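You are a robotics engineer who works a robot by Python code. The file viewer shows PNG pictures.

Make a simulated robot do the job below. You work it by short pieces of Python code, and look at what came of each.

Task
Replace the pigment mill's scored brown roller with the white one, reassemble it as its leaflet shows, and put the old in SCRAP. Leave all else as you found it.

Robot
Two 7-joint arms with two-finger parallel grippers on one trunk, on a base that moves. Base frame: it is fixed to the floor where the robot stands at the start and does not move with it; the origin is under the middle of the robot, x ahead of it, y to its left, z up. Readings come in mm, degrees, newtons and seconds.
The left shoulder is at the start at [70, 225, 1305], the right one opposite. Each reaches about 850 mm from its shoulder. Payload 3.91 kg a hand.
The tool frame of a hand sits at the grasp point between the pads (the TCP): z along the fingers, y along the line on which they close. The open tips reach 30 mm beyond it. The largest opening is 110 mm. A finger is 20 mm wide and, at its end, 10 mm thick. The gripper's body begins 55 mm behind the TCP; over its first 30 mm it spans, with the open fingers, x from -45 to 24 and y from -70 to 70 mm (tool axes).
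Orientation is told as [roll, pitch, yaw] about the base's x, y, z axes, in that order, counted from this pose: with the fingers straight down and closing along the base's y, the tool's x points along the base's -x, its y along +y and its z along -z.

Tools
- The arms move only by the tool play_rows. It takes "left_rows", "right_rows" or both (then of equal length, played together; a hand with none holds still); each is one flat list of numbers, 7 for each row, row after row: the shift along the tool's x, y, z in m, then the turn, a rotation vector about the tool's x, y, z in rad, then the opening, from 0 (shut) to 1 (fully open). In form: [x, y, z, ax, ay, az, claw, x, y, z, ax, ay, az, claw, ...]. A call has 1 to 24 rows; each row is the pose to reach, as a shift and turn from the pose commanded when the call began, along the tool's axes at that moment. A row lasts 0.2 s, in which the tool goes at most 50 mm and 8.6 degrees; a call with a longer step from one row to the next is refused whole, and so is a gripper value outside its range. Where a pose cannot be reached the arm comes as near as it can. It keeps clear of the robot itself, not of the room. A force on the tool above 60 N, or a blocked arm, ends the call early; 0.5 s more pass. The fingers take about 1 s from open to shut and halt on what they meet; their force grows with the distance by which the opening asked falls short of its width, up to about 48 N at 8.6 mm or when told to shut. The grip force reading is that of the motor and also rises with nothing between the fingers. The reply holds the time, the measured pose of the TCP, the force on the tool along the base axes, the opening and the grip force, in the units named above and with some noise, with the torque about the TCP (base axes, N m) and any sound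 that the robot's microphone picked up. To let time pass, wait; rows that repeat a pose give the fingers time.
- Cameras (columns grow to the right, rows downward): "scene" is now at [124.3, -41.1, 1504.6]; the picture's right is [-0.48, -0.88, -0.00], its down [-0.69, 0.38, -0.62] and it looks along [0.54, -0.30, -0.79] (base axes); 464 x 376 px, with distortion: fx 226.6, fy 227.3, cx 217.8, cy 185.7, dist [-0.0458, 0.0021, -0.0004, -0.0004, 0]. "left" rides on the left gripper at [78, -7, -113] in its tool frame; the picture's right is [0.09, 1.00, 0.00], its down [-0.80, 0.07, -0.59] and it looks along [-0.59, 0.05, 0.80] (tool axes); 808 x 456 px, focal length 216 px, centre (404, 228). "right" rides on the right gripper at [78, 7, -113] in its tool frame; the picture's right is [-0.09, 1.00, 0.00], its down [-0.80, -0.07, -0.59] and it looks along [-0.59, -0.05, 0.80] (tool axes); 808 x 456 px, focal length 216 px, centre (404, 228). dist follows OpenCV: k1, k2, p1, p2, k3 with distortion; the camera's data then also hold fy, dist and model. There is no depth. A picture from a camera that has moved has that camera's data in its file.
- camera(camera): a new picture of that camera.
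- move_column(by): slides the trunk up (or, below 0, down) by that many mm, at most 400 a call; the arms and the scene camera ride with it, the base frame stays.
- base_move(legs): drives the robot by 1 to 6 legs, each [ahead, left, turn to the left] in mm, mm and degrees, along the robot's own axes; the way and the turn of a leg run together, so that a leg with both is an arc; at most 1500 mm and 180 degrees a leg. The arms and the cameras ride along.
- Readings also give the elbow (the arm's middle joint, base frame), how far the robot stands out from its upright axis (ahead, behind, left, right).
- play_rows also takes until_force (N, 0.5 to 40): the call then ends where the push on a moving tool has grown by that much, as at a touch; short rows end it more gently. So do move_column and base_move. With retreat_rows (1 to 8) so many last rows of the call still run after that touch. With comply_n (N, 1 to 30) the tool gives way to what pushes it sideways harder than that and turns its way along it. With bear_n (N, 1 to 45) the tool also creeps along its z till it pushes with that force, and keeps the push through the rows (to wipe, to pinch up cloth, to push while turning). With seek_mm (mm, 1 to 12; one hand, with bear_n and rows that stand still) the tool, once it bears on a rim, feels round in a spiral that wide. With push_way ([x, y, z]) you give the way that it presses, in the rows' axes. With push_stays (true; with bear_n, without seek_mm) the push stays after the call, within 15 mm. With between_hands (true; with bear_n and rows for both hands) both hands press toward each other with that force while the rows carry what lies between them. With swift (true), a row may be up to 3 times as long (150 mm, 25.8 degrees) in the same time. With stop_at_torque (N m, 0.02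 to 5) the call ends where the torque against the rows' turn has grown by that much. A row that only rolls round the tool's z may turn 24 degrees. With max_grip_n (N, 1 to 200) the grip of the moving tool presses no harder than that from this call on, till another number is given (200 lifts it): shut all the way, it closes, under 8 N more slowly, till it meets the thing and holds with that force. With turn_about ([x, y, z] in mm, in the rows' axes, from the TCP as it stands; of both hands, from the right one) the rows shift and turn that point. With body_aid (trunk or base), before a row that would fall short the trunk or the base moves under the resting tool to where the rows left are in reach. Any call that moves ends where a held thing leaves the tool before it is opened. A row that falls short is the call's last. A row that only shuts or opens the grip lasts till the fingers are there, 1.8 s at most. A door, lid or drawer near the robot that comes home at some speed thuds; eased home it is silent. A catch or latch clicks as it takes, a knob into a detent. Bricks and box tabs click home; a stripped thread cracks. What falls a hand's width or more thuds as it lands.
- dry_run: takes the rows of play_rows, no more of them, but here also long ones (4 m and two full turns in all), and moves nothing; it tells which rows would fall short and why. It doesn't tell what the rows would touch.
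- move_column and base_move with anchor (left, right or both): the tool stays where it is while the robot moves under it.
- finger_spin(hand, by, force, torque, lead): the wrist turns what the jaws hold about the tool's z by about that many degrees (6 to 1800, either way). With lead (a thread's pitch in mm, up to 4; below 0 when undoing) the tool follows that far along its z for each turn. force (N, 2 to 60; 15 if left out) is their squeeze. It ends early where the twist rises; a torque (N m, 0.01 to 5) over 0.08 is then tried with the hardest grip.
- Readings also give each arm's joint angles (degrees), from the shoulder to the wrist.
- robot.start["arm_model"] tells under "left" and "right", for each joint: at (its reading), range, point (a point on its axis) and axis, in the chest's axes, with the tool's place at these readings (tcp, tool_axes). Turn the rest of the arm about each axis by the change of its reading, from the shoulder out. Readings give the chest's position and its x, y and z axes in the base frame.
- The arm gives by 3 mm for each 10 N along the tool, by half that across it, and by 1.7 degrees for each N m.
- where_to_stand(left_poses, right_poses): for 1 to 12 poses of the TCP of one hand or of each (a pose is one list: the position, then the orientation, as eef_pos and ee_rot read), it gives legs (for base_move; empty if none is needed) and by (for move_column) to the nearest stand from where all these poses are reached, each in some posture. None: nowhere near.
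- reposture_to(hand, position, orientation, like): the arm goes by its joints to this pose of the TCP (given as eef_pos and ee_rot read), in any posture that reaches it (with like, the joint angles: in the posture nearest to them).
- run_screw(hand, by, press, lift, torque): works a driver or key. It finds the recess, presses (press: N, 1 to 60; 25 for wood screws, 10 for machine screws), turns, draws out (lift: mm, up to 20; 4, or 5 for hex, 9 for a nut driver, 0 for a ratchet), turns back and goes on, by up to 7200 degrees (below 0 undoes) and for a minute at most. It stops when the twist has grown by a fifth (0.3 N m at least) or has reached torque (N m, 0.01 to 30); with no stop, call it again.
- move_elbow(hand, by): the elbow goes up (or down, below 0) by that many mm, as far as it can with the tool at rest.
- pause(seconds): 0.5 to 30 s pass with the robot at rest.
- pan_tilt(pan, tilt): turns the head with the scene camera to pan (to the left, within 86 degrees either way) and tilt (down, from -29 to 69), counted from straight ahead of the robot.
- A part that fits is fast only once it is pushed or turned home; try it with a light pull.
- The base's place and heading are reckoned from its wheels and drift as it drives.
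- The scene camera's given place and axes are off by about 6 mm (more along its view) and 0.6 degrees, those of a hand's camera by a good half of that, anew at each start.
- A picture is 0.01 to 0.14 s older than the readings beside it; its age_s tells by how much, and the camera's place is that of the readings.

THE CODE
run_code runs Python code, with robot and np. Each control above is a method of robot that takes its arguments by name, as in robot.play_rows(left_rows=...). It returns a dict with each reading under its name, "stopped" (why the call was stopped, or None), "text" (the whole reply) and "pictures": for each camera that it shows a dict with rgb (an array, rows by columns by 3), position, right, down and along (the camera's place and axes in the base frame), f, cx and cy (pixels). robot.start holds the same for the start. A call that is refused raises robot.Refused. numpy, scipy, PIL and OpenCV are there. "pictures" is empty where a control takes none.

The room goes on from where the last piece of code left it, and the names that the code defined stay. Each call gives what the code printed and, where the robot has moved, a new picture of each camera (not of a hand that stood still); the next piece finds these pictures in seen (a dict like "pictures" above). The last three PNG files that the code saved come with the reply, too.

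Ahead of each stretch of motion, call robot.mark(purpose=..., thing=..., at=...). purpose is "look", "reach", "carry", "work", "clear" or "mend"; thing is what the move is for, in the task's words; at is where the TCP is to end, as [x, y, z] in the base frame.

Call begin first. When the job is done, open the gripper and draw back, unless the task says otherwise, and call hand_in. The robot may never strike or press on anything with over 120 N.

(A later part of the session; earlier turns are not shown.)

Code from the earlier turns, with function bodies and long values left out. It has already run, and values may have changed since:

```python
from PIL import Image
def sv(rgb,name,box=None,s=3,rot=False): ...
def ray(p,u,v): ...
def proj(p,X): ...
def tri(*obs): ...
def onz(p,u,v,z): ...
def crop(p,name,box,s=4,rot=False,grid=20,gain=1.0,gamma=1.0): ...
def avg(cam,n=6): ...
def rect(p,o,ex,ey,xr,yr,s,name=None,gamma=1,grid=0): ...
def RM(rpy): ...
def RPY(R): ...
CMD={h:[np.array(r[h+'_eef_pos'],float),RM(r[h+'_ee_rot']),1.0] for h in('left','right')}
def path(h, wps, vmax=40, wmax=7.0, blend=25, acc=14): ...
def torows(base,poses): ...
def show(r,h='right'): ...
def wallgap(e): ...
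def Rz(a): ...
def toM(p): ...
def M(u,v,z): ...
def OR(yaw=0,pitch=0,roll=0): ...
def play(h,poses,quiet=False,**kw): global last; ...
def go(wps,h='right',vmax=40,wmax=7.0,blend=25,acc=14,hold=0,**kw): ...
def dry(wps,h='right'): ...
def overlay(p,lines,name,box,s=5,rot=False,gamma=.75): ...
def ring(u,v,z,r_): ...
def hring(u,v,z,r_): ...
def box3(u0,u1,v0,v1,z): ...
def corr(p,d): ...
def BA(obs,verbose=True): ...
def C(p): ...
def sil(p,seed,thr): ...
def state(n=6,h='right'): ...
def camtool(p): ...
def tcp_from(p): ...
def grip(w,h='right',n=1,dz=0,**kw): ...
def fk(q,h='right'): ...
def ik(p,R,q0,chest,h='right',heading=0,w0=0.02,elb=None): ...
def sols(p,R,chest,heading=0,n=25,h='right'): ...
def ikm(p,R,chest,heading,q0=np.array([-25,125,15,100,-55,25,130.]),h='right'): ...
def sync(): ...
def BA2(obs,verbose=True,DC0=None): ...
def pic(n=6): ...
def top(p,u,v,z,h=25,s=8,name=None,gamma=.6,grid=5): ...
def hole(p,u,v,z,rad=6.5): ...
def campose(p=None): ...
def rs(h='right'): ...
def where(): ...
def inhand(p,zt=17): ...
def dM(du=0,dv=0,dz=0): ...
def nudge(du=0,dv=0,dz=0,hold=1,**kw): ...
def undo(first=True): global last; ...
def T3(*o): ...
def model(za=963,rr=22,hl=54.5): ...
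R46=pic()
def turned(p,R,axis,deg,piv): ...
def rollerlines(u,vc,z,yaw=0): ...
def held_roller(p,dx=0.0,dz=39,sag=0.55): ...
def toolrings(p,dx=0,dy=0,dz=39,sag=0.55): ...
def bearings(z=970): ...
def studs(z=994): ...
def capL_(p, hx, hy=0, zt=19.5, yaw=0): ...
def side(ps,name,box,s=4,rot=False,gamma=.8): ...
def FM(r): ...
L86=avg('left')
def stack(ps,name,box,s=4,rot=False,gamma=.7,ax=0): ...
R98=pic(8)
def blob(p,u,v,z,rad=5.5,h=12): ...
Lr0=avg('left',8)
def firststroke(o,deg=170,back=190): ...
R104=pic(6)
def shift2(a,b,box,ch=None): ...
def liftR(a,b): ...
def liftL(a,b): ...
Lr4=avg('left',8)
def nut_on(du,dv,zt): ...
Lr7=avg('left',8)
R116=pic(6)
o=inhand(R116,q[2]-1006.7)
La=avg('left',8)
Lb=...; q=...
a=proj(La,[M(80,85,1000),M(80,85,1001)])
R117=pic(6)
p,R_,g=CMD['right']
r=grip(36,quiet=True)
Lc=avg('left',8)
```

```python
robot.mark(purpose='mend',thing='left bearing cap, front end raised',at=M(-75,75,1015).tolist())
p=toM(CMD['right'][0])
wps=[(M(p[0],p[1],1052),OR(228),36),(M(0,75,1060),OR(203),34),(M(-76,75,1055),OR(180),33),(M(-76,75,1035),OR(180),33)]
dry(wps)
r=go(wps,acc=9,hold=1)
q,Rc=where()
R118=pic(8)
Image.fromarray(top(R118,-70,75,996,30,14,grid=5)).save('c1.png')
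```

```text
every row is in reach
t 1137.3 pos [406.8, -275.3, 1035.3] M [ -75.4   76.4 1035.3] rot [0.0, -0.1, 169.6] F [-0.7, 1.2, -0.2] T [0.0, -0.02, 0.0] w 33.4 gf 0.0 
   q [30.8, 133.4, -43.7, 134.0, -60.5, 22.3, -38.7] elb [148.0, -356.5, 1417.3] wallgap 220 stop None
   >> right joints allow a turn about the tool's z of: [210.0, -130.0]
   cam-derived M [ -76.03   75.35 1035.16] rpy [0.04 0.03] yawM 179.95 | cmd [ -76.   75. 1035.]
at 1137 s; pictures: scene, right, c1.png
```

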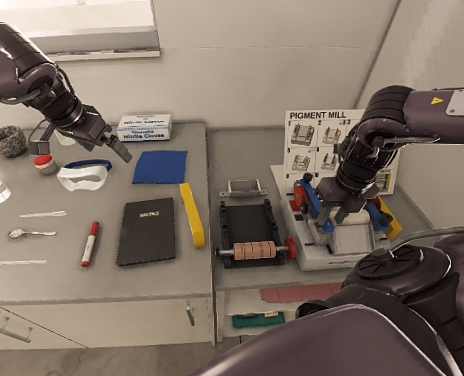

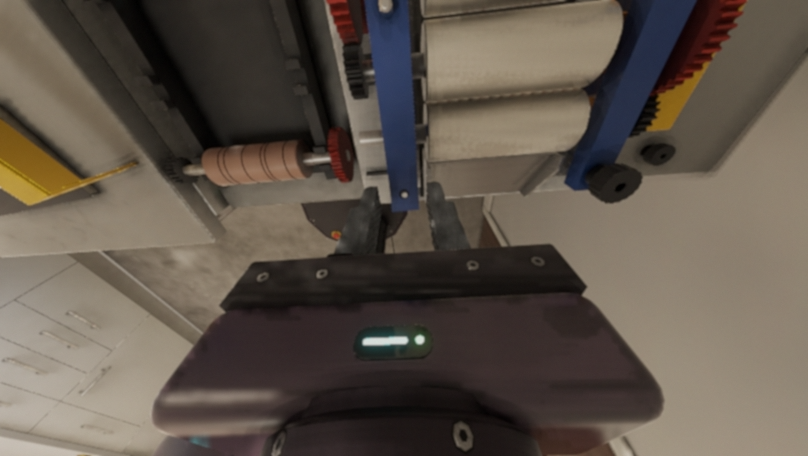

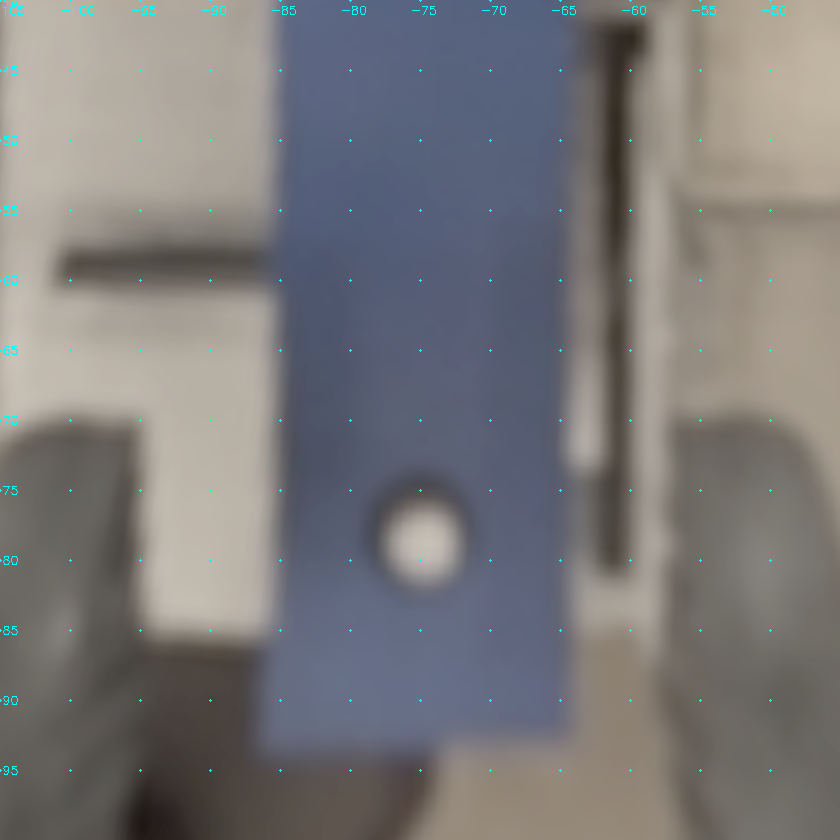

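```python
r=go([(M(-76,74.6,1016.5),OR(180),32)],vmax=9,acc=6,hold=1,until_force=6)
where()
if not r['stopped']:
    r=grip(0,max_grip_n=15);FM(r)
    p,R_,g=CMD['right']
    r=play('right',[(p+dM(du,0,0),R_,0.) for du in (-.5,-1,-1.5,-2,-2.5,-2.5,-2.5,-2.5,-2,-1.5,-1,-1,-1,-1)],bear_n=4);FM(r)
    where()
    Ld=avg('left',8);liftL(L86,Ld)
    R119=pic(6)
    side([R46,R118,R119],'c1.png',(330,0,490,260),4)
```

```text
t 1138.9 pos [406.0, -275.9, 1016.5] M [ -76.1   75.6 1016.5] rot [0.0, 0.2, 169.5] F [0.4, 0.5, 0.6] T [-0.01, -0.03, -0.01] w 32.8 gf 0.0 
   q [29.9, 131.5, -46.4, 133.9, -58.5, 18.7, -38.7] elb [156.9, -362.2, 1411.9] wallgap 216 stop None
   >> right joints allow a turn about the tool's z of: [210.0, -140.0]
   cam-derived M [ -77.2    75.16 1016.27] rpy [-0.03  0.17] yawM 179.91 | cmd [ -76.    74.6 1016.5]
t 1140.5 pos [406.6, -276.8, 1015.7] M [ -75.4   74.8 1015.7] rot [-0.2, -0.1, 169.6] F [-1.5, 1.1, 0.2] T [-0.01, 0.01, 0.0] w 21.8 gf 14.8 
   q [29.7, 131.4, -46.3, 133.5, -58.7, 19.2, -39.1] elb [154.3, -364.5, 1411.1] wallgap 213 stop None
   >> right joints allow a turn about the tool's z of: [210.0, -140.0]
   F(M) [-1.7  0.8  0.2] T(M) [-0.01  0.01  0.  ]
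t 1143.5 pos [404.9, -276.0, 1004.9] M [ -77.2   75.3 1004.9] rot [-0.1, 0.2, 169.6] F [0.0, 0.9, 3.2] T [-0.04, -0.05, 0.01] w 21.8 gf 14.5 
   q [29.2, 130.4, -47.7, 133.7, -57.6, 17.0, -39.0] elb [159.7, -370.0, 1408.7] wallgap 209 stop None
   >> right joints allow a turn about the tool's z of: [210.0, -140.0]
   F(M) [-0.2  0.9  3.2] T(M) [-0.03 -0.06  0.01]
   cam-derived M [ -77.79   74.43 1005.39] rpy [0.11 0.15] yawM 179.94 | cmd [ -77.17   75.32 1004.9 ]
static [ 0.52 -0.06] cap centre line dy 0.8
at 1144 s; pictures: scene, right, c1.png
```

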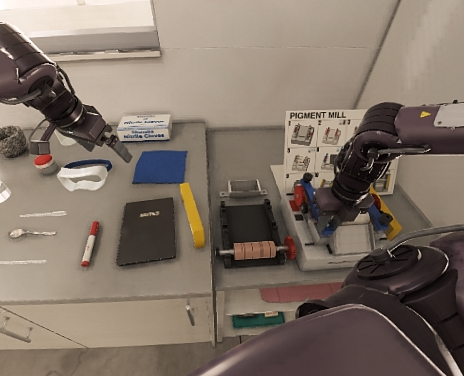

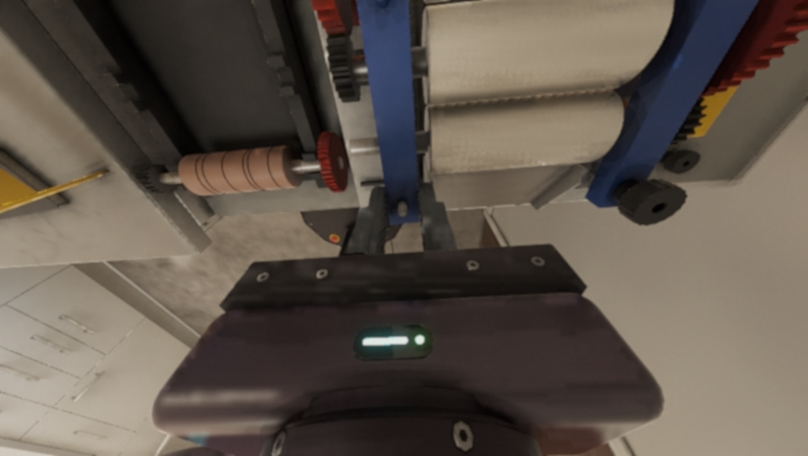

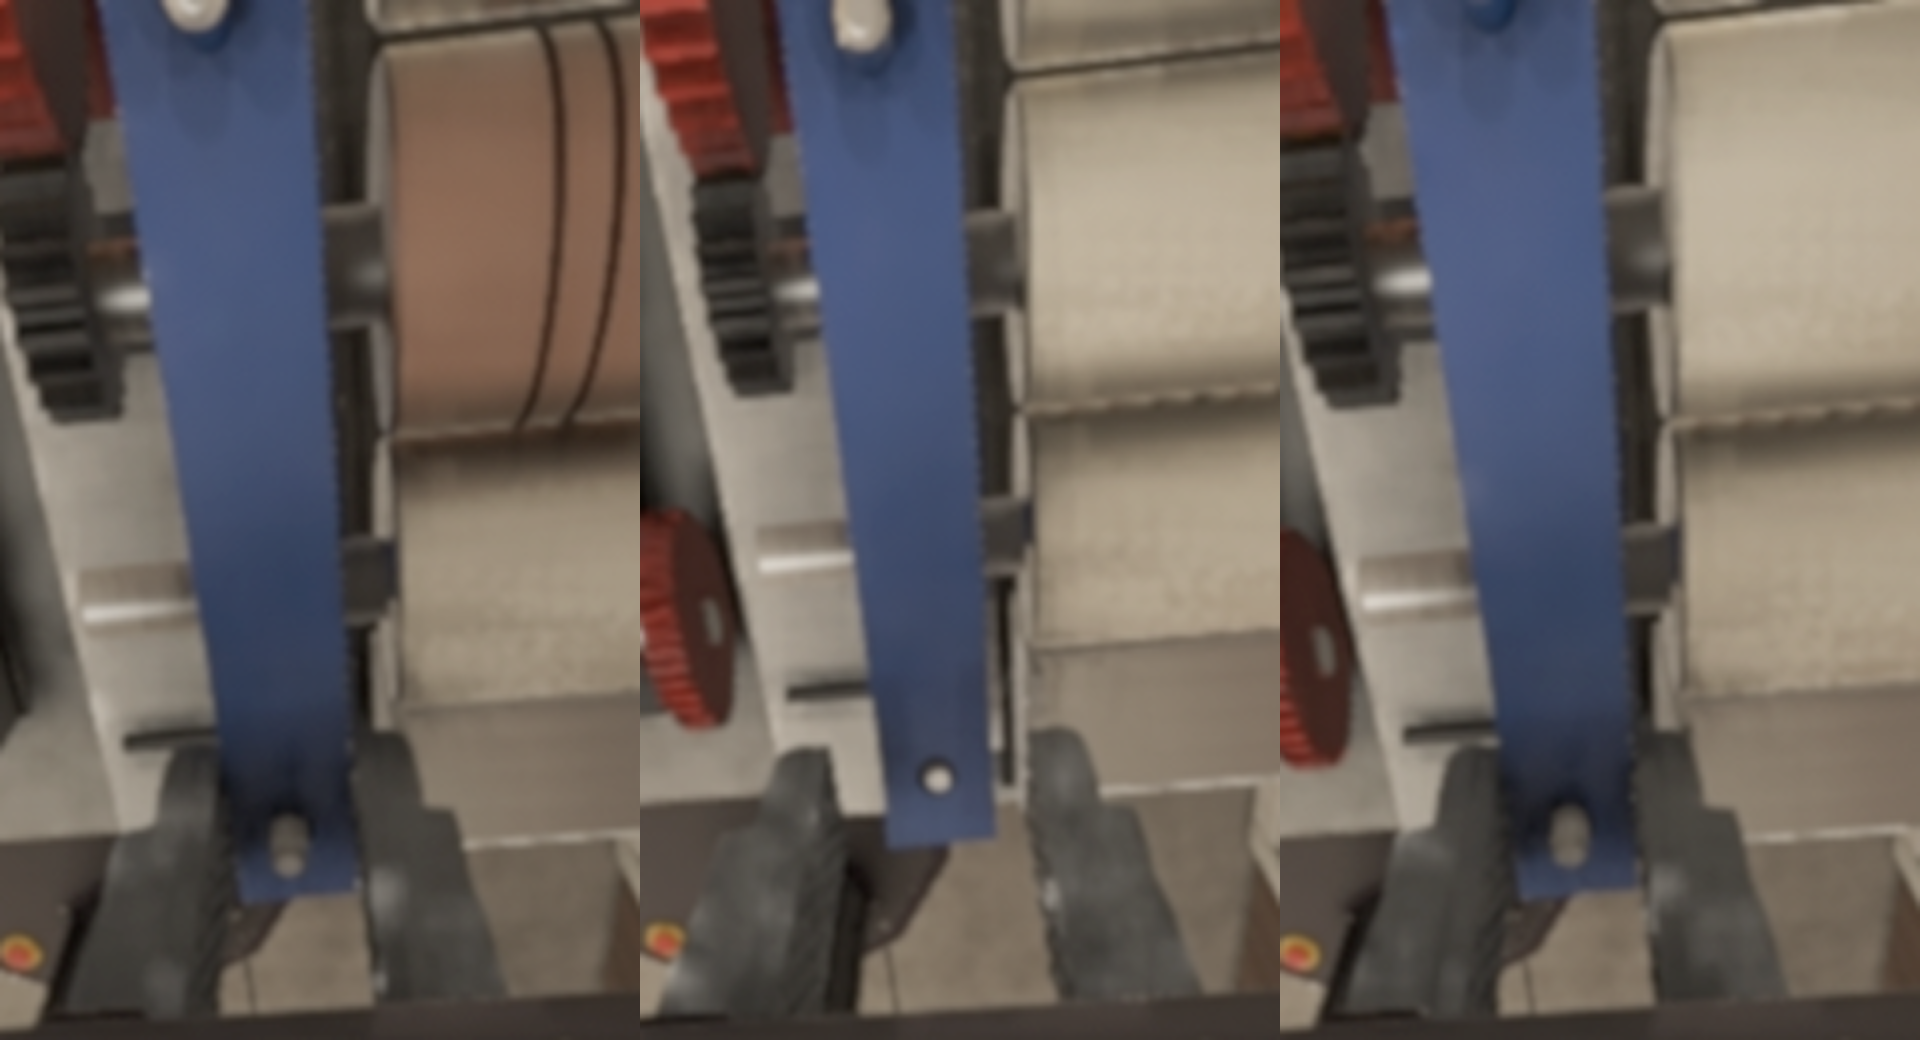

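```python
robot.mark(purpose='clear',thing='left bearing cap',at=M(-77,75,1050).tolist())
p,R_,g=CMD['right']
r=play('right',[(p+[0,0,.5],R_,32/110)],quiet=True)
robot.mark(purpose='reach',thing='cap nut (front right)',at=M(-80,-75,1025).tolist())
wps=[(M(-77,75,1045),OR(180),34),(M(-79,0,1058),OR(180),40),(M(-80,-75,1055),OR(180),40),(M(-80,-75,1042),OR(180),40)]
dry(wps)
r=go(wps,acc=9,hold=1)
q,Rc=where()
R120=pic(6);h=hole(R120,-80,-75,1008);print(h,'offset',h-toM(q)[:2])
Le=avg('left',8);liftL(L86,Le)
stack([L86,Le],'c1.png',(0,110,170,230),5,rot=True,ax=1)
```

```text
every row is in reach
t 1147.1 pos [375.5, -423.8, 1040.9] M [ -79.3  -75.4 1040.9] rot [-0.1, 0.1, 169.6] F [-0.6, 0.2, 0.0] T [0.01, 0.01, -0.02] w 39.6 gf 0.1 
   q [39.4, 138.6, -64.9, 115.4, -61.6, 26.0, -69.5] elb [102.1, -357.3, 1413.4] wallgap 210 stop None
   >> right joints allow a turn about the tool's z of: [240.0, -110.0]
   cam-derived M [ -79.78  -75.12 1040.51] rpy [-0. -0.] yawM 180.01 | cmd [ -80.  -75. 1042.]
[-79.42 -73.33] offset [0.36 1.79]
static [ 0.16 -0.3 ] cap centre line dy 0.16
at 1147 s; pictures: scene, right, c1.png
```

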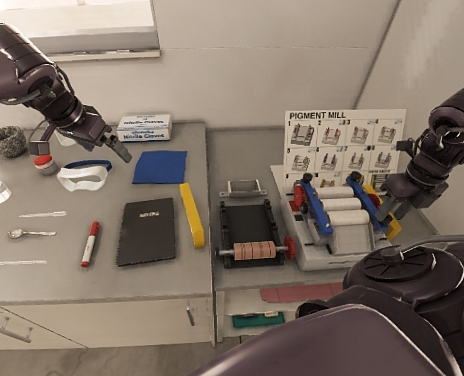

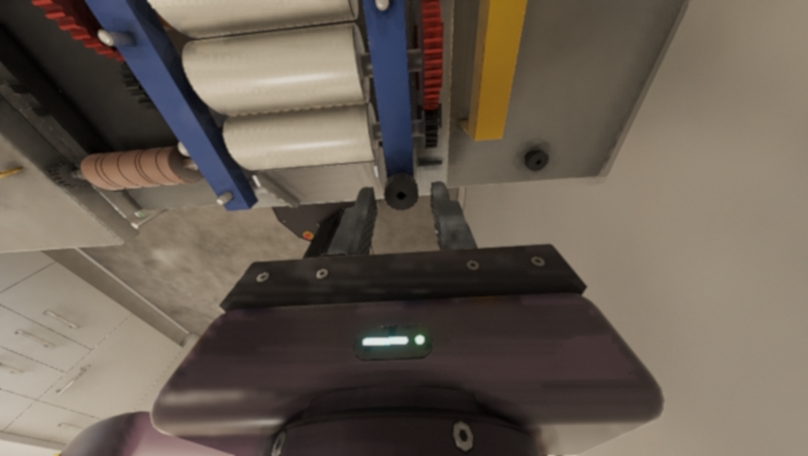

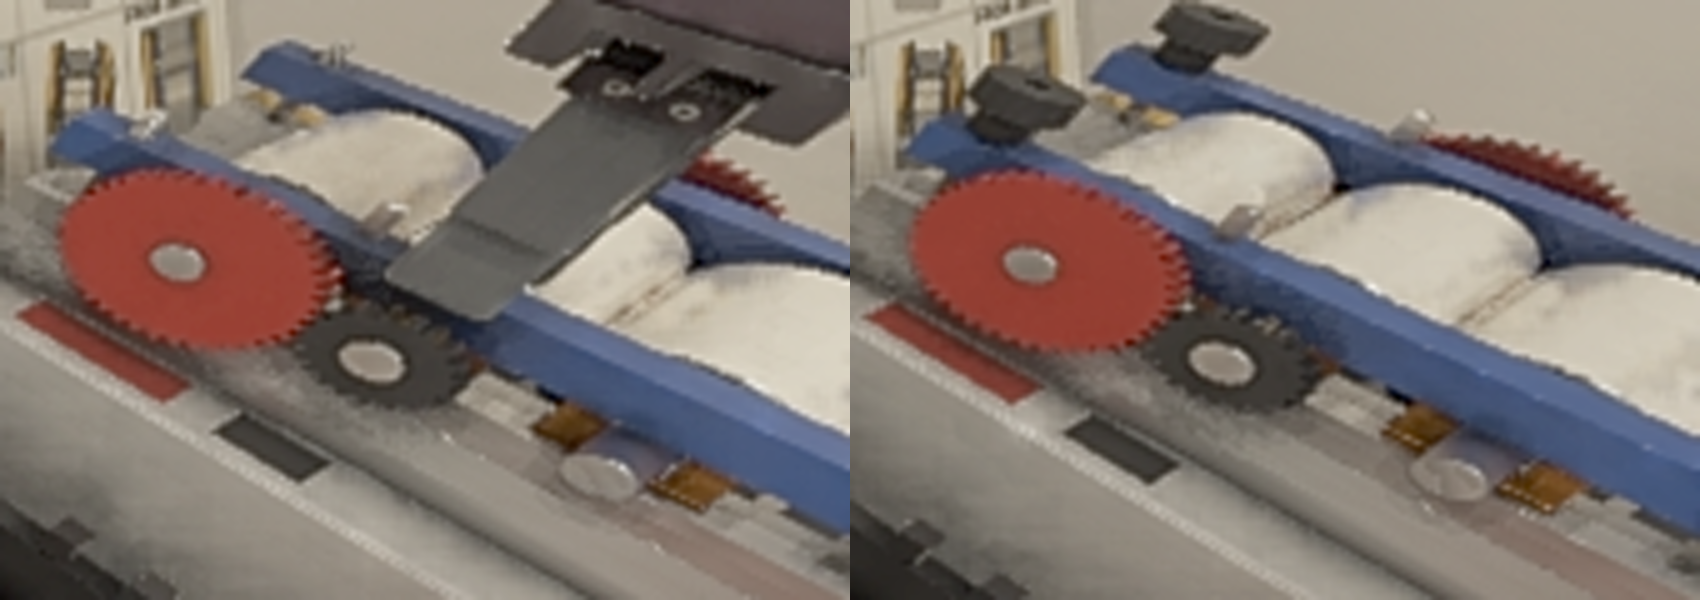

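```python
r=go([(M(-79.6,-73.4,1025.5),OR(180),37)],vmax=9,acc=6,hold=1,until_force=6)
q,Rc=where()
R121=pic(6);o=inhand(R121,q[2]-1008);print('nut in tool',o)
if not r['stopped'] and np.hypot(o[0],o[1])<2:
    robot.mark(purpose='work',thing='cap nut (front right)',at=M(-80,-75,1025).tolist())
    last=robot.finger_spin(hand='right',by=360,force=20,lead=1.0,torque=0.4);show(last)
    q,Rc=where()
    R122=pic(6)
```

```text
t 1149.2 pos [376.4, -422.7, 1025.3] M [ -78.6  -74.1 1025.3] rot [0.1, -0.2, 169.7] F [0.4, -0.2, 0.2] T [0.03, -0.02, 0.0] w 36.8 gf 0.1 
   q [39.3, 136.8, -66.6, 115.6, -60.1, 23.8, -68.7] elb [110.9, -361.8, 1405.5] wallgap 208 stop None
   >> right joints allow a turn about the tool's z of: [240.0, -110.0]
   cam-derived M [ -80.06  -73.94 1024.59] rpy [ 0.24 -0.24] yawM 180.08 | cmd [ -79.6  -73.4 1025.5]
nut in tool [-0.83  0.4  16.6 ]
t 1170.6 pos [376.2, -423.2, 1025.0] M [ -78.7  -74.6 1025. ] rot [-0.5, 0.5, -10.2] F [0.0, 1.0, -0.1] T [0.01, 0.0, -0.01] w 37.9 gf 0.0 
   q [49.3, 133.2, -68.1, 114.1, -70.0, 19.8, 108.0] elb [100.4, -379.5, 1372.3] wallgap 188 stop None
   >> fingers rolled: 360.0
   >> strokes: 3
   cam-derived M [ -80.96  -75.77 1024.73] rpy [-0.25  0.52] yawM 0.33 | cmd [ -79.6  -73.4 1025.5]
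at 1171 s; pictures: scene, right
```

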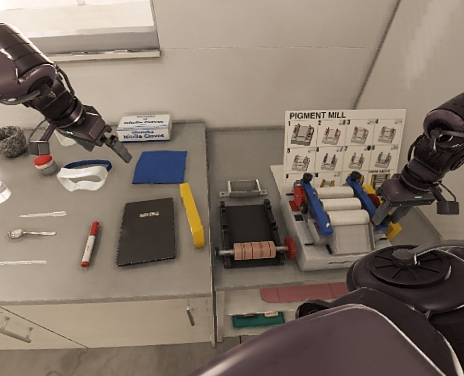

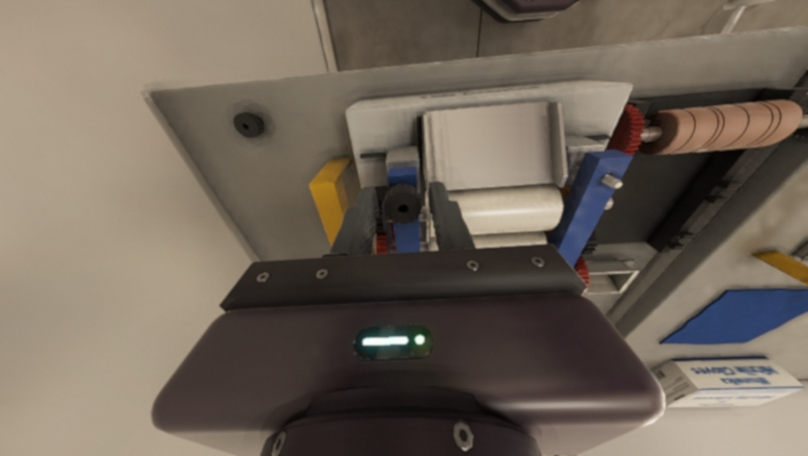

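```python
Lf=avg('left',8)
stack([Lr0,Le,Lf],'c1.png',(0,160,135,240),5,rot=True,ax=1)
def edgeR(a,b):
    s=shift2(a,b,(30,160,110,200))
    out=[]
    for p,off in ((a,(0,0)),(b,s)):
        im=p['rgb'].astype(np.float32);g=np.clip((im[:,:,2]-im[:,:,0])/(im.sum(2)+30)*12+.6,0,1)
        row=[]
        for xs in (range(2,12),range(14,26),range(72,90)):
            cs=[]
            for x in xs:
                yc=int(178+ (x)*0.44)
                col=g[yc-1:yc+12,x]
                cs.append(yc-1+col.sum()-off[1]+0.44*off[0]-0.44*x)
            row.append(np.mean(cs))
        out.append(row)
    print(s,np.round(np.array(out[1])-out[0],2))
side([R104,R122],'c2.png',(350,130,460,260),7,gamma=.6)
for q in (R104,R122): print(toM(campose(q)[0]),inhand(q,17))
for q in (Lr4,Lr7,Le,Lf): edgeR(Lr0,q)
```

```text
[ -79.98  -75.57 1026.37] [-0.68 -0.36 16.99]
[ -80.96  -75.77 1024.73] [-1.64 -0.17 16.99]
[-0.19 -0.05] [ 0.05  0.31 -0.03]
[-0.   -0.04] [ 0.22 -0.1   2.1 ]
[ 0.4  -0.94] [0.86 0.79 1.1 ]
[ 0.47 -0.86] [0.72 0.82 1.05]
at 1171 s; pictures: c2.png
```

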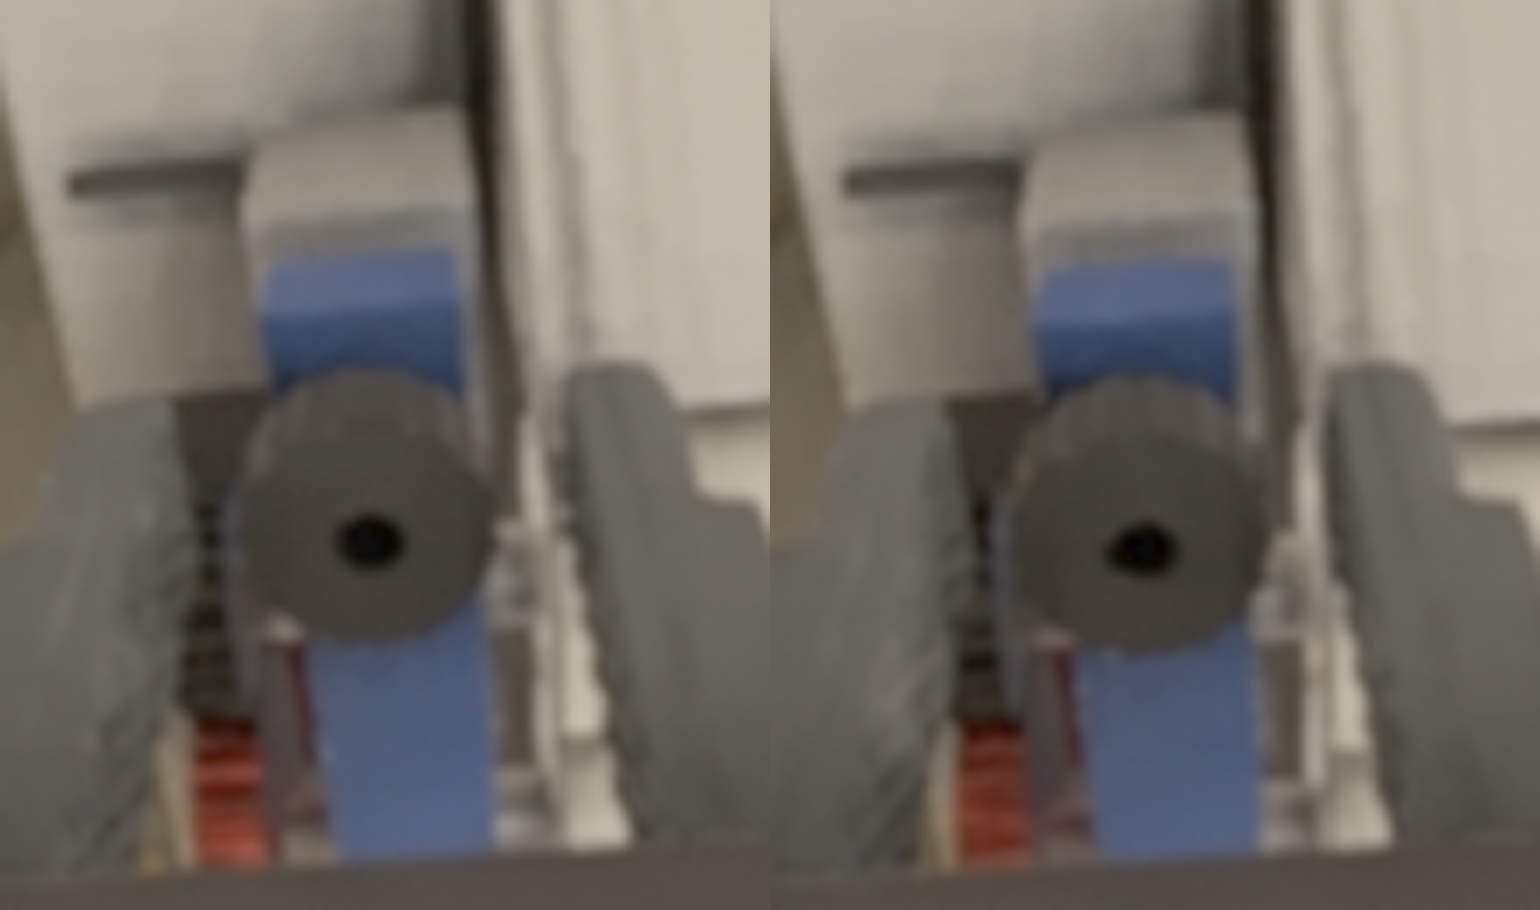

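```python
CMD['right'][2]=38/110;rs()
r=grip(0,max_grip_n=45,quiet=True)
p,R_,g=CMD['right']
r=play('right',[(p,Rz(-a)@R_,0.) for a in np.arange(2,44,2.5)],stop_at_torque=0.4);FM(r)
where()
```

```text
t 1174.6 pos [377.2, -423.8, 1024.2] M [ -77.6  -75.1 1024.2] rot [0.1, 0.5, -35.2] F [0.9, -0.3, 0.9] T [0.0, -0.07, -0.29] w 22.9 gf 47.4 
   q [48.5, 133.6, -68.0, 113.9, -69.2, 20.8, 132.8] elb [98.0, -379.9, 1373.5] wallgap 187 stop stopped in row 12 (right hand): the torque grew by the amount asked; the commanded pose is now the measured one
   >> right joints allow a turn about the tool's z of: [40.0, -320.0]
   >> stopped in row 12 (right hand): the torque grew by the amount asked; the commanded pose is now the measured one
   F(M) [ 0.9 -0.1  0.9] T(M) [ 0.01 -0.07 -0.29]
   cam-derived M [ -79.49  -75.73 1023.81] rpy [0.07 0.58] yawM -24.66 | cmd [ -77.6   -75.05 1024.2 ]
at 1175 s; pictures: scene, right
```

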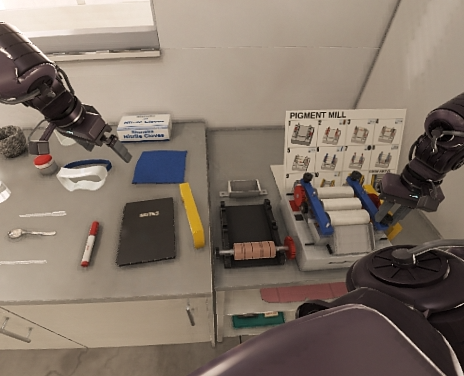

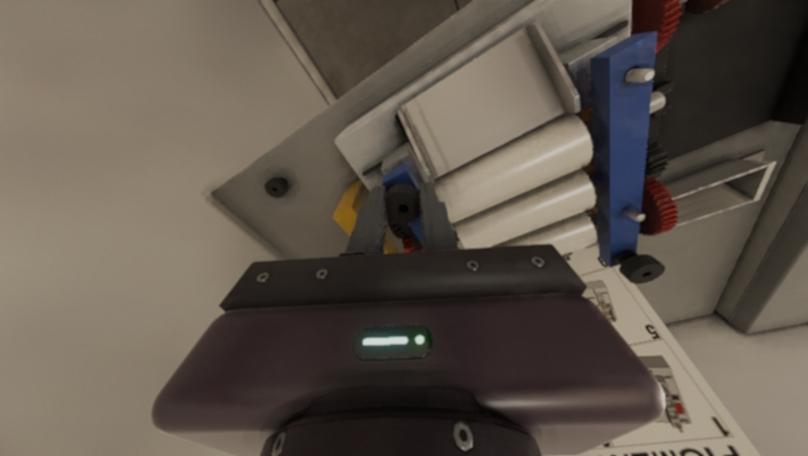

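```python
robot.mark(purpose='clear',thing='cap nut (front right)',at=M(-79,-75,1052).tolist())
rs()
r=grip(38,quiet=True)
Lg=avg('left',8);edgeR(Lr0,Lg)
robot.mark(purpose='reach',thing='cap nut (front left)',at=M(-117,-252,890).tolist())
p=toM(CMD['right'][0])
wps=[(M(p[0],p[1],1052),OR(-20),40),(M(-92,-135,1058),OR(50),40),(M(-108,-210,1035),OR(120),40),(M(-119,-251,975),OR(174),40),(M(-119.5,-251,925),OR(180),40)]
r=go(wps,acc=10,wmax=7.4,hold=1)
q,Rc=where()
R123=pic(6)
h=hole(R123,-117,-252,872);print(h,'offset',h-toM(q)[:2])
```

```text
[ 0.55 -0.87] [0.73 0.83 1.1 ]
t 1182.7 pos [304.4, -590.6, 925.8] M [-118.9 -252.3  925.8] rot [0.0, 0.2, 169.7] F [0.6, -0.1, 0.3] T [-0.01, 0.02, 0.01] w 40.1 gf 0.0 
   q [14.4, 124.5, -93.9, 87.0, -13.3, 36.0, -71.9] elb [204.3, -377.3, 1388.6] wallgap 210 stop None
   >> right joints allow a turn about the tool's z of: [280.0, -150.0]
   cam-derived M [-118.46 -251.99  924.58] rpy [-0.02  0.31] yawM 180.12 | cmd [-119.5 -251.   925. ]
[-116.52 -252.51] offset [ 1.94 -0.51]
at 1183 s; pictures: scene, right
```

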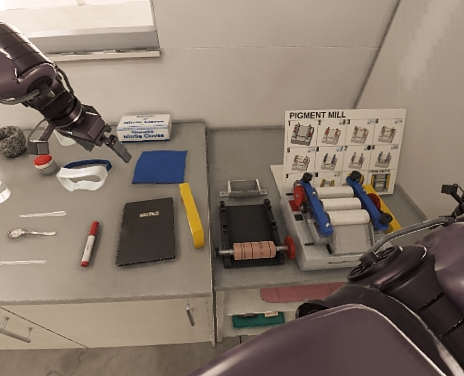

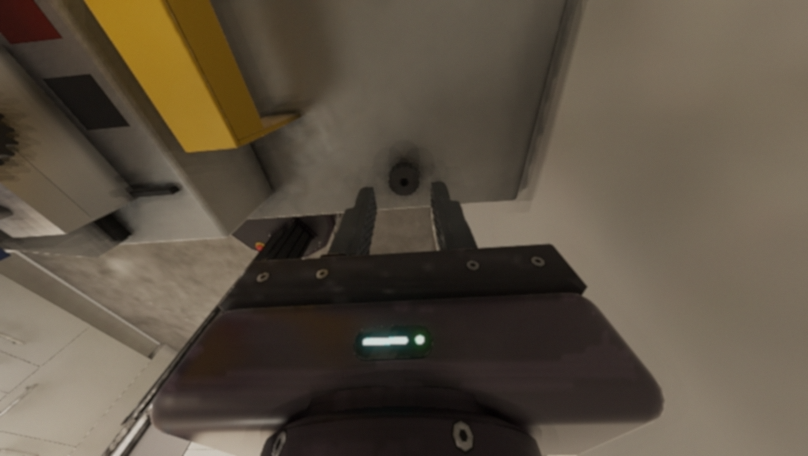

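```python
r=go([(M(-117.3,-251.4,889.8),OR(180),38)],vmax=12,acc=6,hold=1,until_force=6)
q,Rc=where()
R124=pic(6)
zt=(q[2]+r['right_eef_pos'][2])/2-872
o=inhand(R124,zt);print('nut in tool',o,zt)
if not r['stopped'] and abs(o[1])<2 and abs(o[0])<4:
    du=o[0]*1.2 if abs(o[0])>.6 else 0
    p,R_,g=CMD['right']
    r=play('right',[(p+dM(du,0,0),R_,33/110),(p+dM(du,0,0),R_,0.)],max_grip_n=20);FM(r)
    R125=pic(6);q,Rc=where();zt=(q[2]+r['right_eef_pos'][2])/2-872;print('nut in tool',inhand(R125,zt))
```

```text
t 1184.9 pos [309.2, -590.2, 889.3] M [-114.3 -251.   889.3] rot [0.3, -0.2, 170.0] F [0.3, 0.7, 0.2] T [-0.01, 0.0, -0.01] w 37.8 gf 0.0 
   q [14.5, 118.9, -94.8, 84.0, -12.5, 33.4, -71.4] elb [214.3, -386.0, 1366.9] wallgap 204 stop None
   >> right joints allow a turn about the tool's z of: [290.0, -150.0]
   cam-derived M [-115.21 -251.32  888.25] rpy [ 0.32 -0.21] yawM 180.53 | cmd [-117.3 -251.4  889.8]
nut in tool [-1.45  0.36 16.78] 16.777329932758676
t 1186.4 pos [307.8, -590.4, 889.7] M [-115.6 -251.5  889.7] rot [0.1, 0.1, 170.1] F [-1.0, -1.0, 0.4] T [0.0, 0.02, 0.04] w 24.4 gf 18.3 
   q [14.8, 119.2, -95.4, 84.4, -11.9, 33.2, -71.4] elb [211.2, -381.0, 1366.0] wallgap 208 stop None
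   >> right joints allow a turn about the tool's z of: [290.0, -150.0]
   F(M) [-0.8 -1.2  0.4] T(M) [-0.    0.02  0.04]
   cam-derived M [-118.32 -252.3   889.24] rpy [0.22 0.17] yawM 180.59 | cmd [-119.04 -251.4   889.8 ]
nut in tool [-1.05 -0.09 17.47]
at 1186 s; pictures: scene, right
```

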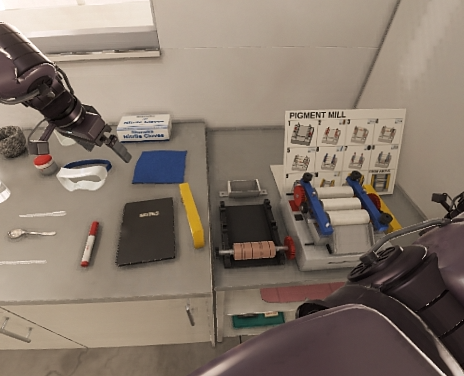

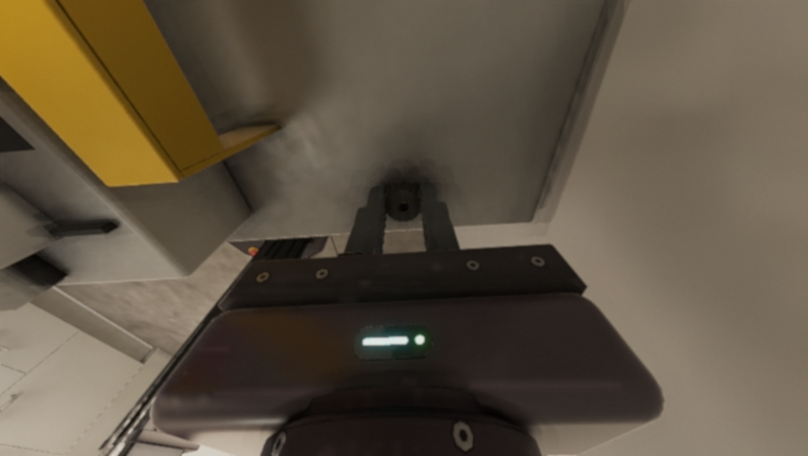

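```python
robot.mark(purpose='carry',thing='cap nut (front left)',at=M(-79,75,1030).tolist())
wps=[(M(-117,-248,975),OR(180),None),(M(-103,-165,1068),OR(180),None),(M(-82,55,1078),OR(180),None),(M(-79,74.5,1064),OR(180),None)]
dry(wps)
r=go(wps,acc=9,hold=2)
q,Rc=where()
R126=pic(8)
print('nut in tool',inhand(R126,17.4))
Image.fromarray(np.hstack([top(R98,-80,-75,986,25,16,grid=5),top(R126,-80,75,986,25,16,grid=5)])).save('c1.png')
```

```text
every row is in reach
t 1190.3 pos [402.5, -275.3, 1063.5] M [ -79.7   75.6 1063.5] rot [0.0, 0.1, 169.6] F [-0.5, -0.9, -0.8] T [0.0, 0.0, 0.0] w 24.4 gf 17.8 
   q [38.3, 132.1, -41.4, 133.7, -69.9, 25.5, -40.9] elb [132.6, -368.1, 1403.0] wallgap 206 stop None
   >> right joints allow a turn about the tool's z of: [210.0, -130.0]
   cam-derived M [ -79.82   74.9  1063.53] rpy [0.07 0.19] yawM 179.97 | cmd [ -79.    74.5 1064. ]
nut in tool [-0.38 -0.05 17.4 ]
at 1190 s; pictures: scene, right, c1.png
```

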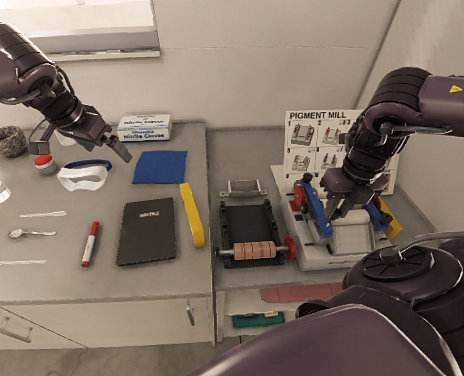

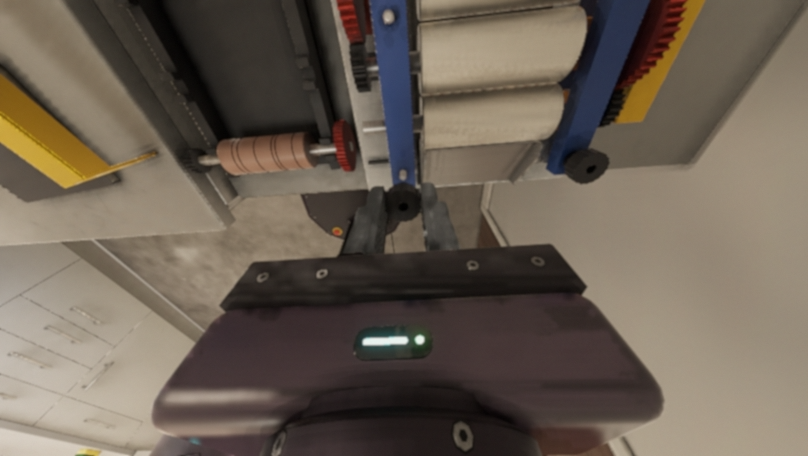

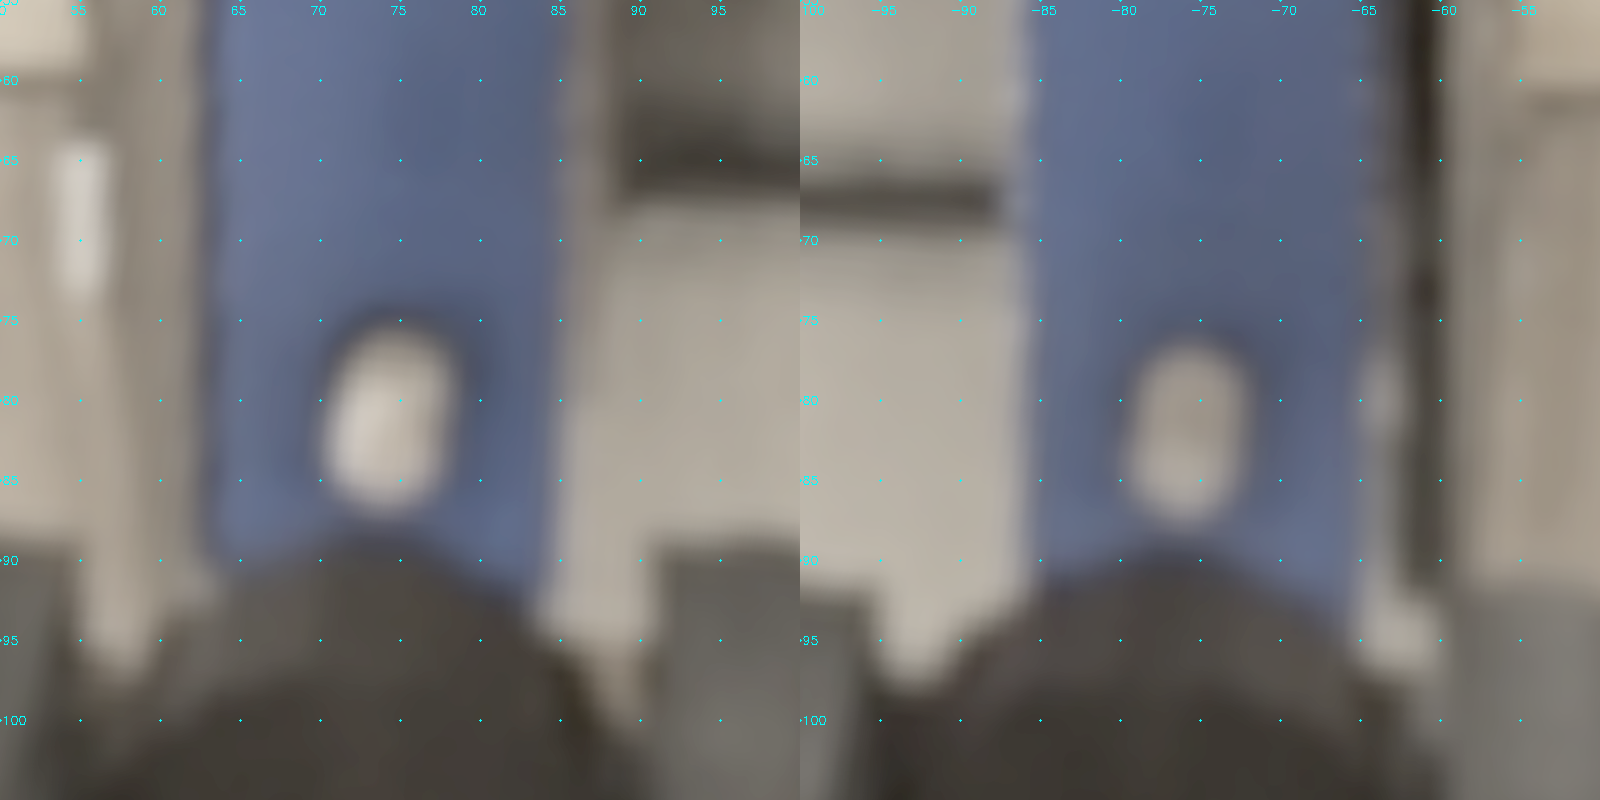

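```python
def nut_on(du,dv,zt):
    p,R_,g=CMD['right']
    r=play('right',[(p+dM(du*min(1,d/9),dv*min(1,d/9),-d),R_,0.) for d in (4,9,14,18,21,24,26.5,29,31.5,34,36,38,40,42)],until_force=4)
    q,Rc=where();FM(r)
    z=(q[2]+r['right_eef_pos'][2])/2-zt
    print('nut top',round(z,1))
    if z>1015.5:
        p,R_,g=CMD['right']
        r=play('right',[(p,R_,0.)]*3,bear_n=6,seek_mm=3)
        q,Rc=where();FM(r);print('nut top',round((q[2]+r['right_eef_pos'][2])/2-zt,1))
nut_on(-.3,.7,17.4)
R127=pic(8);print('nut in tool',inhand(R127,17.4))
```

```text
t 1193.0 pos [404.6, -275.8, 1031.8] M [ -77.5   75.5 1031.8] rot [0.2, 0.2, 169.6] F [0.8, -1.9, -0.4] T [-0.07, -0.05, 0.02] w 24.4 gf 17.0 
   q [36.9, 129.3, -46.0, 134.0, -66.5, 19.7, -40.0] elb [143.8, -376.7, 1394.8] wallgap 199 stop stopped in row 11 (right hand): the force on the tool changed by as much as was asked; the commanded pose now lies on the row's line, as far along as the tool got
   >> right joints allow a turn about the tool's z of: [210.0, -130.0]
   >> stopped in row 11 (right hand): the force on the tool changed by as much as was asked; the commanded pose now lies on the row's line, as far along as the tool got
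   cam-derived M [ -77.77   75.05 1031.41] rpy [0.23 0.2 ] yawM 179.99 | cmd [ -77.5    75.46 1031.8 ]
   F(M) [ 1.1 -1.7 -0.4] T(M) [-0.06 -0.06  0.02]
nut top 1014.2
nut in tool [-0.19 -0.07 17.4 ]
at 1193 s; pictures: scene, right
```

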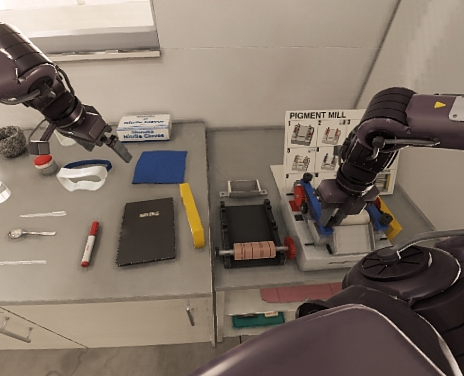

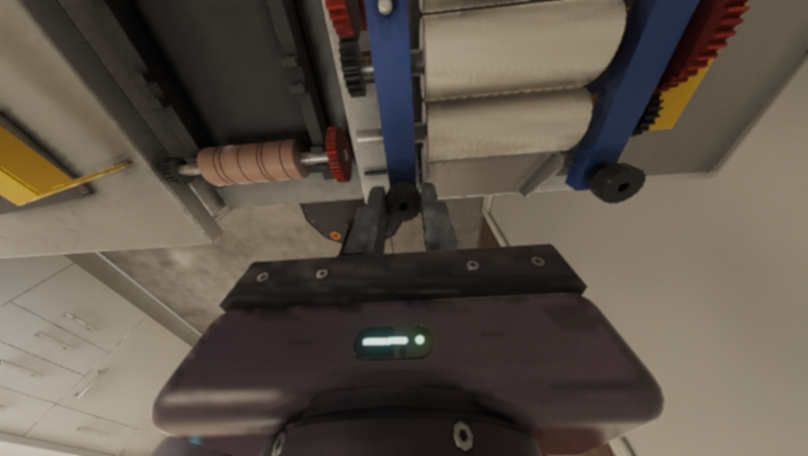

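```python
robot.mark(purpose='work',thing='cap nut (front left)',at=M(-79,75,1025).tolist())
p,R_,g=CMD['right']
r=play('right',[(p+dM(.6,-1.0,0),R_,0.)]*4,bear_n=3);FM(r);q,Rc=where()
print('nut top',round((q[2]+r['right_eef_pos'][2])/2-17.4,1))
last=robot.finger_spin(hand='right',by=1800,force=20,lead=1.0,torque=0.4);show(last)
q,Rc=where()
R128=pic(6);print('nut in tool',inhand(R128,17.4))
```

```text
t 1194.2 pos [404.6, -275.9, 1031.8] M [ -77.5   75.4 1031.8] rot [0.1, 0.1, 169.6] F [-0.7, 0.9, 3.4] T [-0.07, -0.01, -0.03] w 24.4 gf 17.1 
   q [36.7, 129.2, -46.1, 133.6, -66.4, 19.8, -40.3] elb [143.9, -374.5, 1391.8] wallgap 202 stop None
   >> right joints allow a turn about the tool's z of: [210.0, -130.0]
   F(M) [-0.9  0.8  3.4] T(M) [-0.07 -0.02 -0.03]
   cam-derived M [ -77.73   75.01 1031.35] rpy [0.15 0.1 ] yawM 180.0 | cmd [ -77.49   75.36 1031.8 ]
nut top 1014.2
t 1253.7 pos [403.7, -276.8, 1027.4] M [ -78.2   74.3 1027.4] rot [0.1, 0.5, -20.7] F [-0.2, 0.0, 0.6] T [-0.03, 0.01, -0.02] w 37.3 gf 0.1 
   q [44.4, 124.4, -49.9, 132.8, -73.3, 17.6, 148.3] elb [144.3, -391.8, 1364.1] wallgap 185 stop None
   >> fingers rolled: 1090.0
   >> strokes: 7
   cam-derived M [ -80.02   74.41 1026.61] rpy [0.19 0.49] yawM -10.21 | cmd [ -77.49   75.36 1031.8 ]
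nut in tool [-0.1   0.18 17.4 ]
at 1254 s; pictures: scene, right
```

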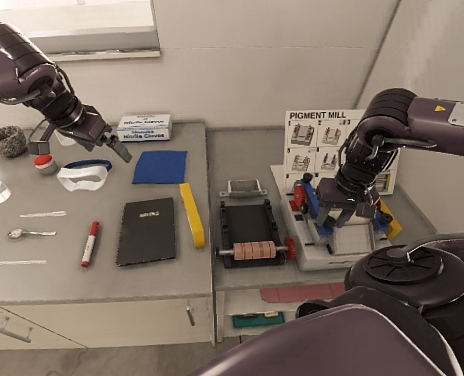

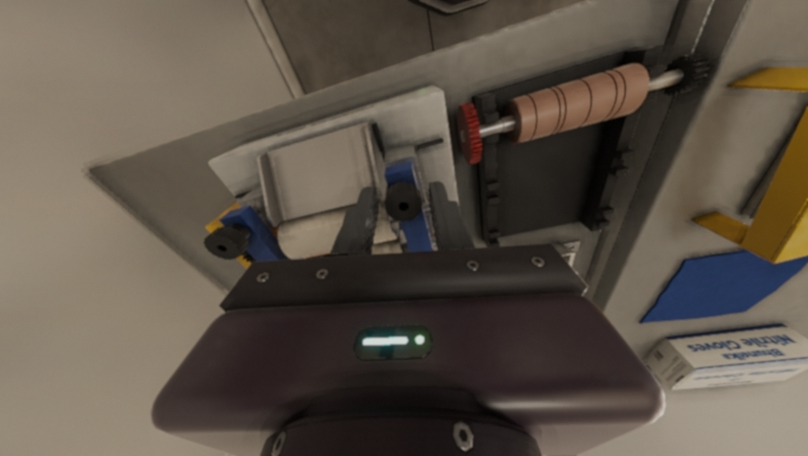

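```python
Lh=avg('left',8)
last=robot.finger_spin(hand='right',by=750,force=20,lead=1.0,torque=0.4);show(last)
q,Rc=where()
R129=pic(6);print('nut in tool',inhand(R129,17.4))
Li=avg('left',8)
print('static',shift2(Le,Li,(110,160,155,192)),'cap rear end',shift2(Le,Li,(146,193,162,206),ch=1),'rear nut',shift2(Le,Li,(120,203,150,220)))
stack([Le,Li],'c1.png',(0,110,170,230),5,rot=True,ax=1)
```

```text
t 1300.2 pos [404.5, -276.5, 1027.7] M [ -77.5   74.8 1027.7] rot [0.4, -0.2, 40.5] F [-0.8, -0.1, -0.7] T [0.03, -0.02, 0.02] w 37.2 gf 0.1 
   q [40.1, 127.1, -48.4, 133.3, -68.8, 18.7, 87.8] elb [144.0, -384.5, 1381.3] wallgap 192 stop the twist at the wrist rose to the torque asked for
   >> fingers rolled: 478.0
   >> strokes: 5
   >> stopped: the twist at the wrist rose to the torque asked for
   cam-derived M [ -78.99   75.06 1026.97] rpy [ 0.54 -0.17] yawM 51.15 | cmd [ -77.49   75.36 1031.8 ]
nut in tool [ 0.5  -0.33 17.4 ]
static [0.11 0.1 ] cap rear end [0.13 0.11] rear nut [0.05 0.16]
at 1300 s; pictures: scene, right, c1.png
```

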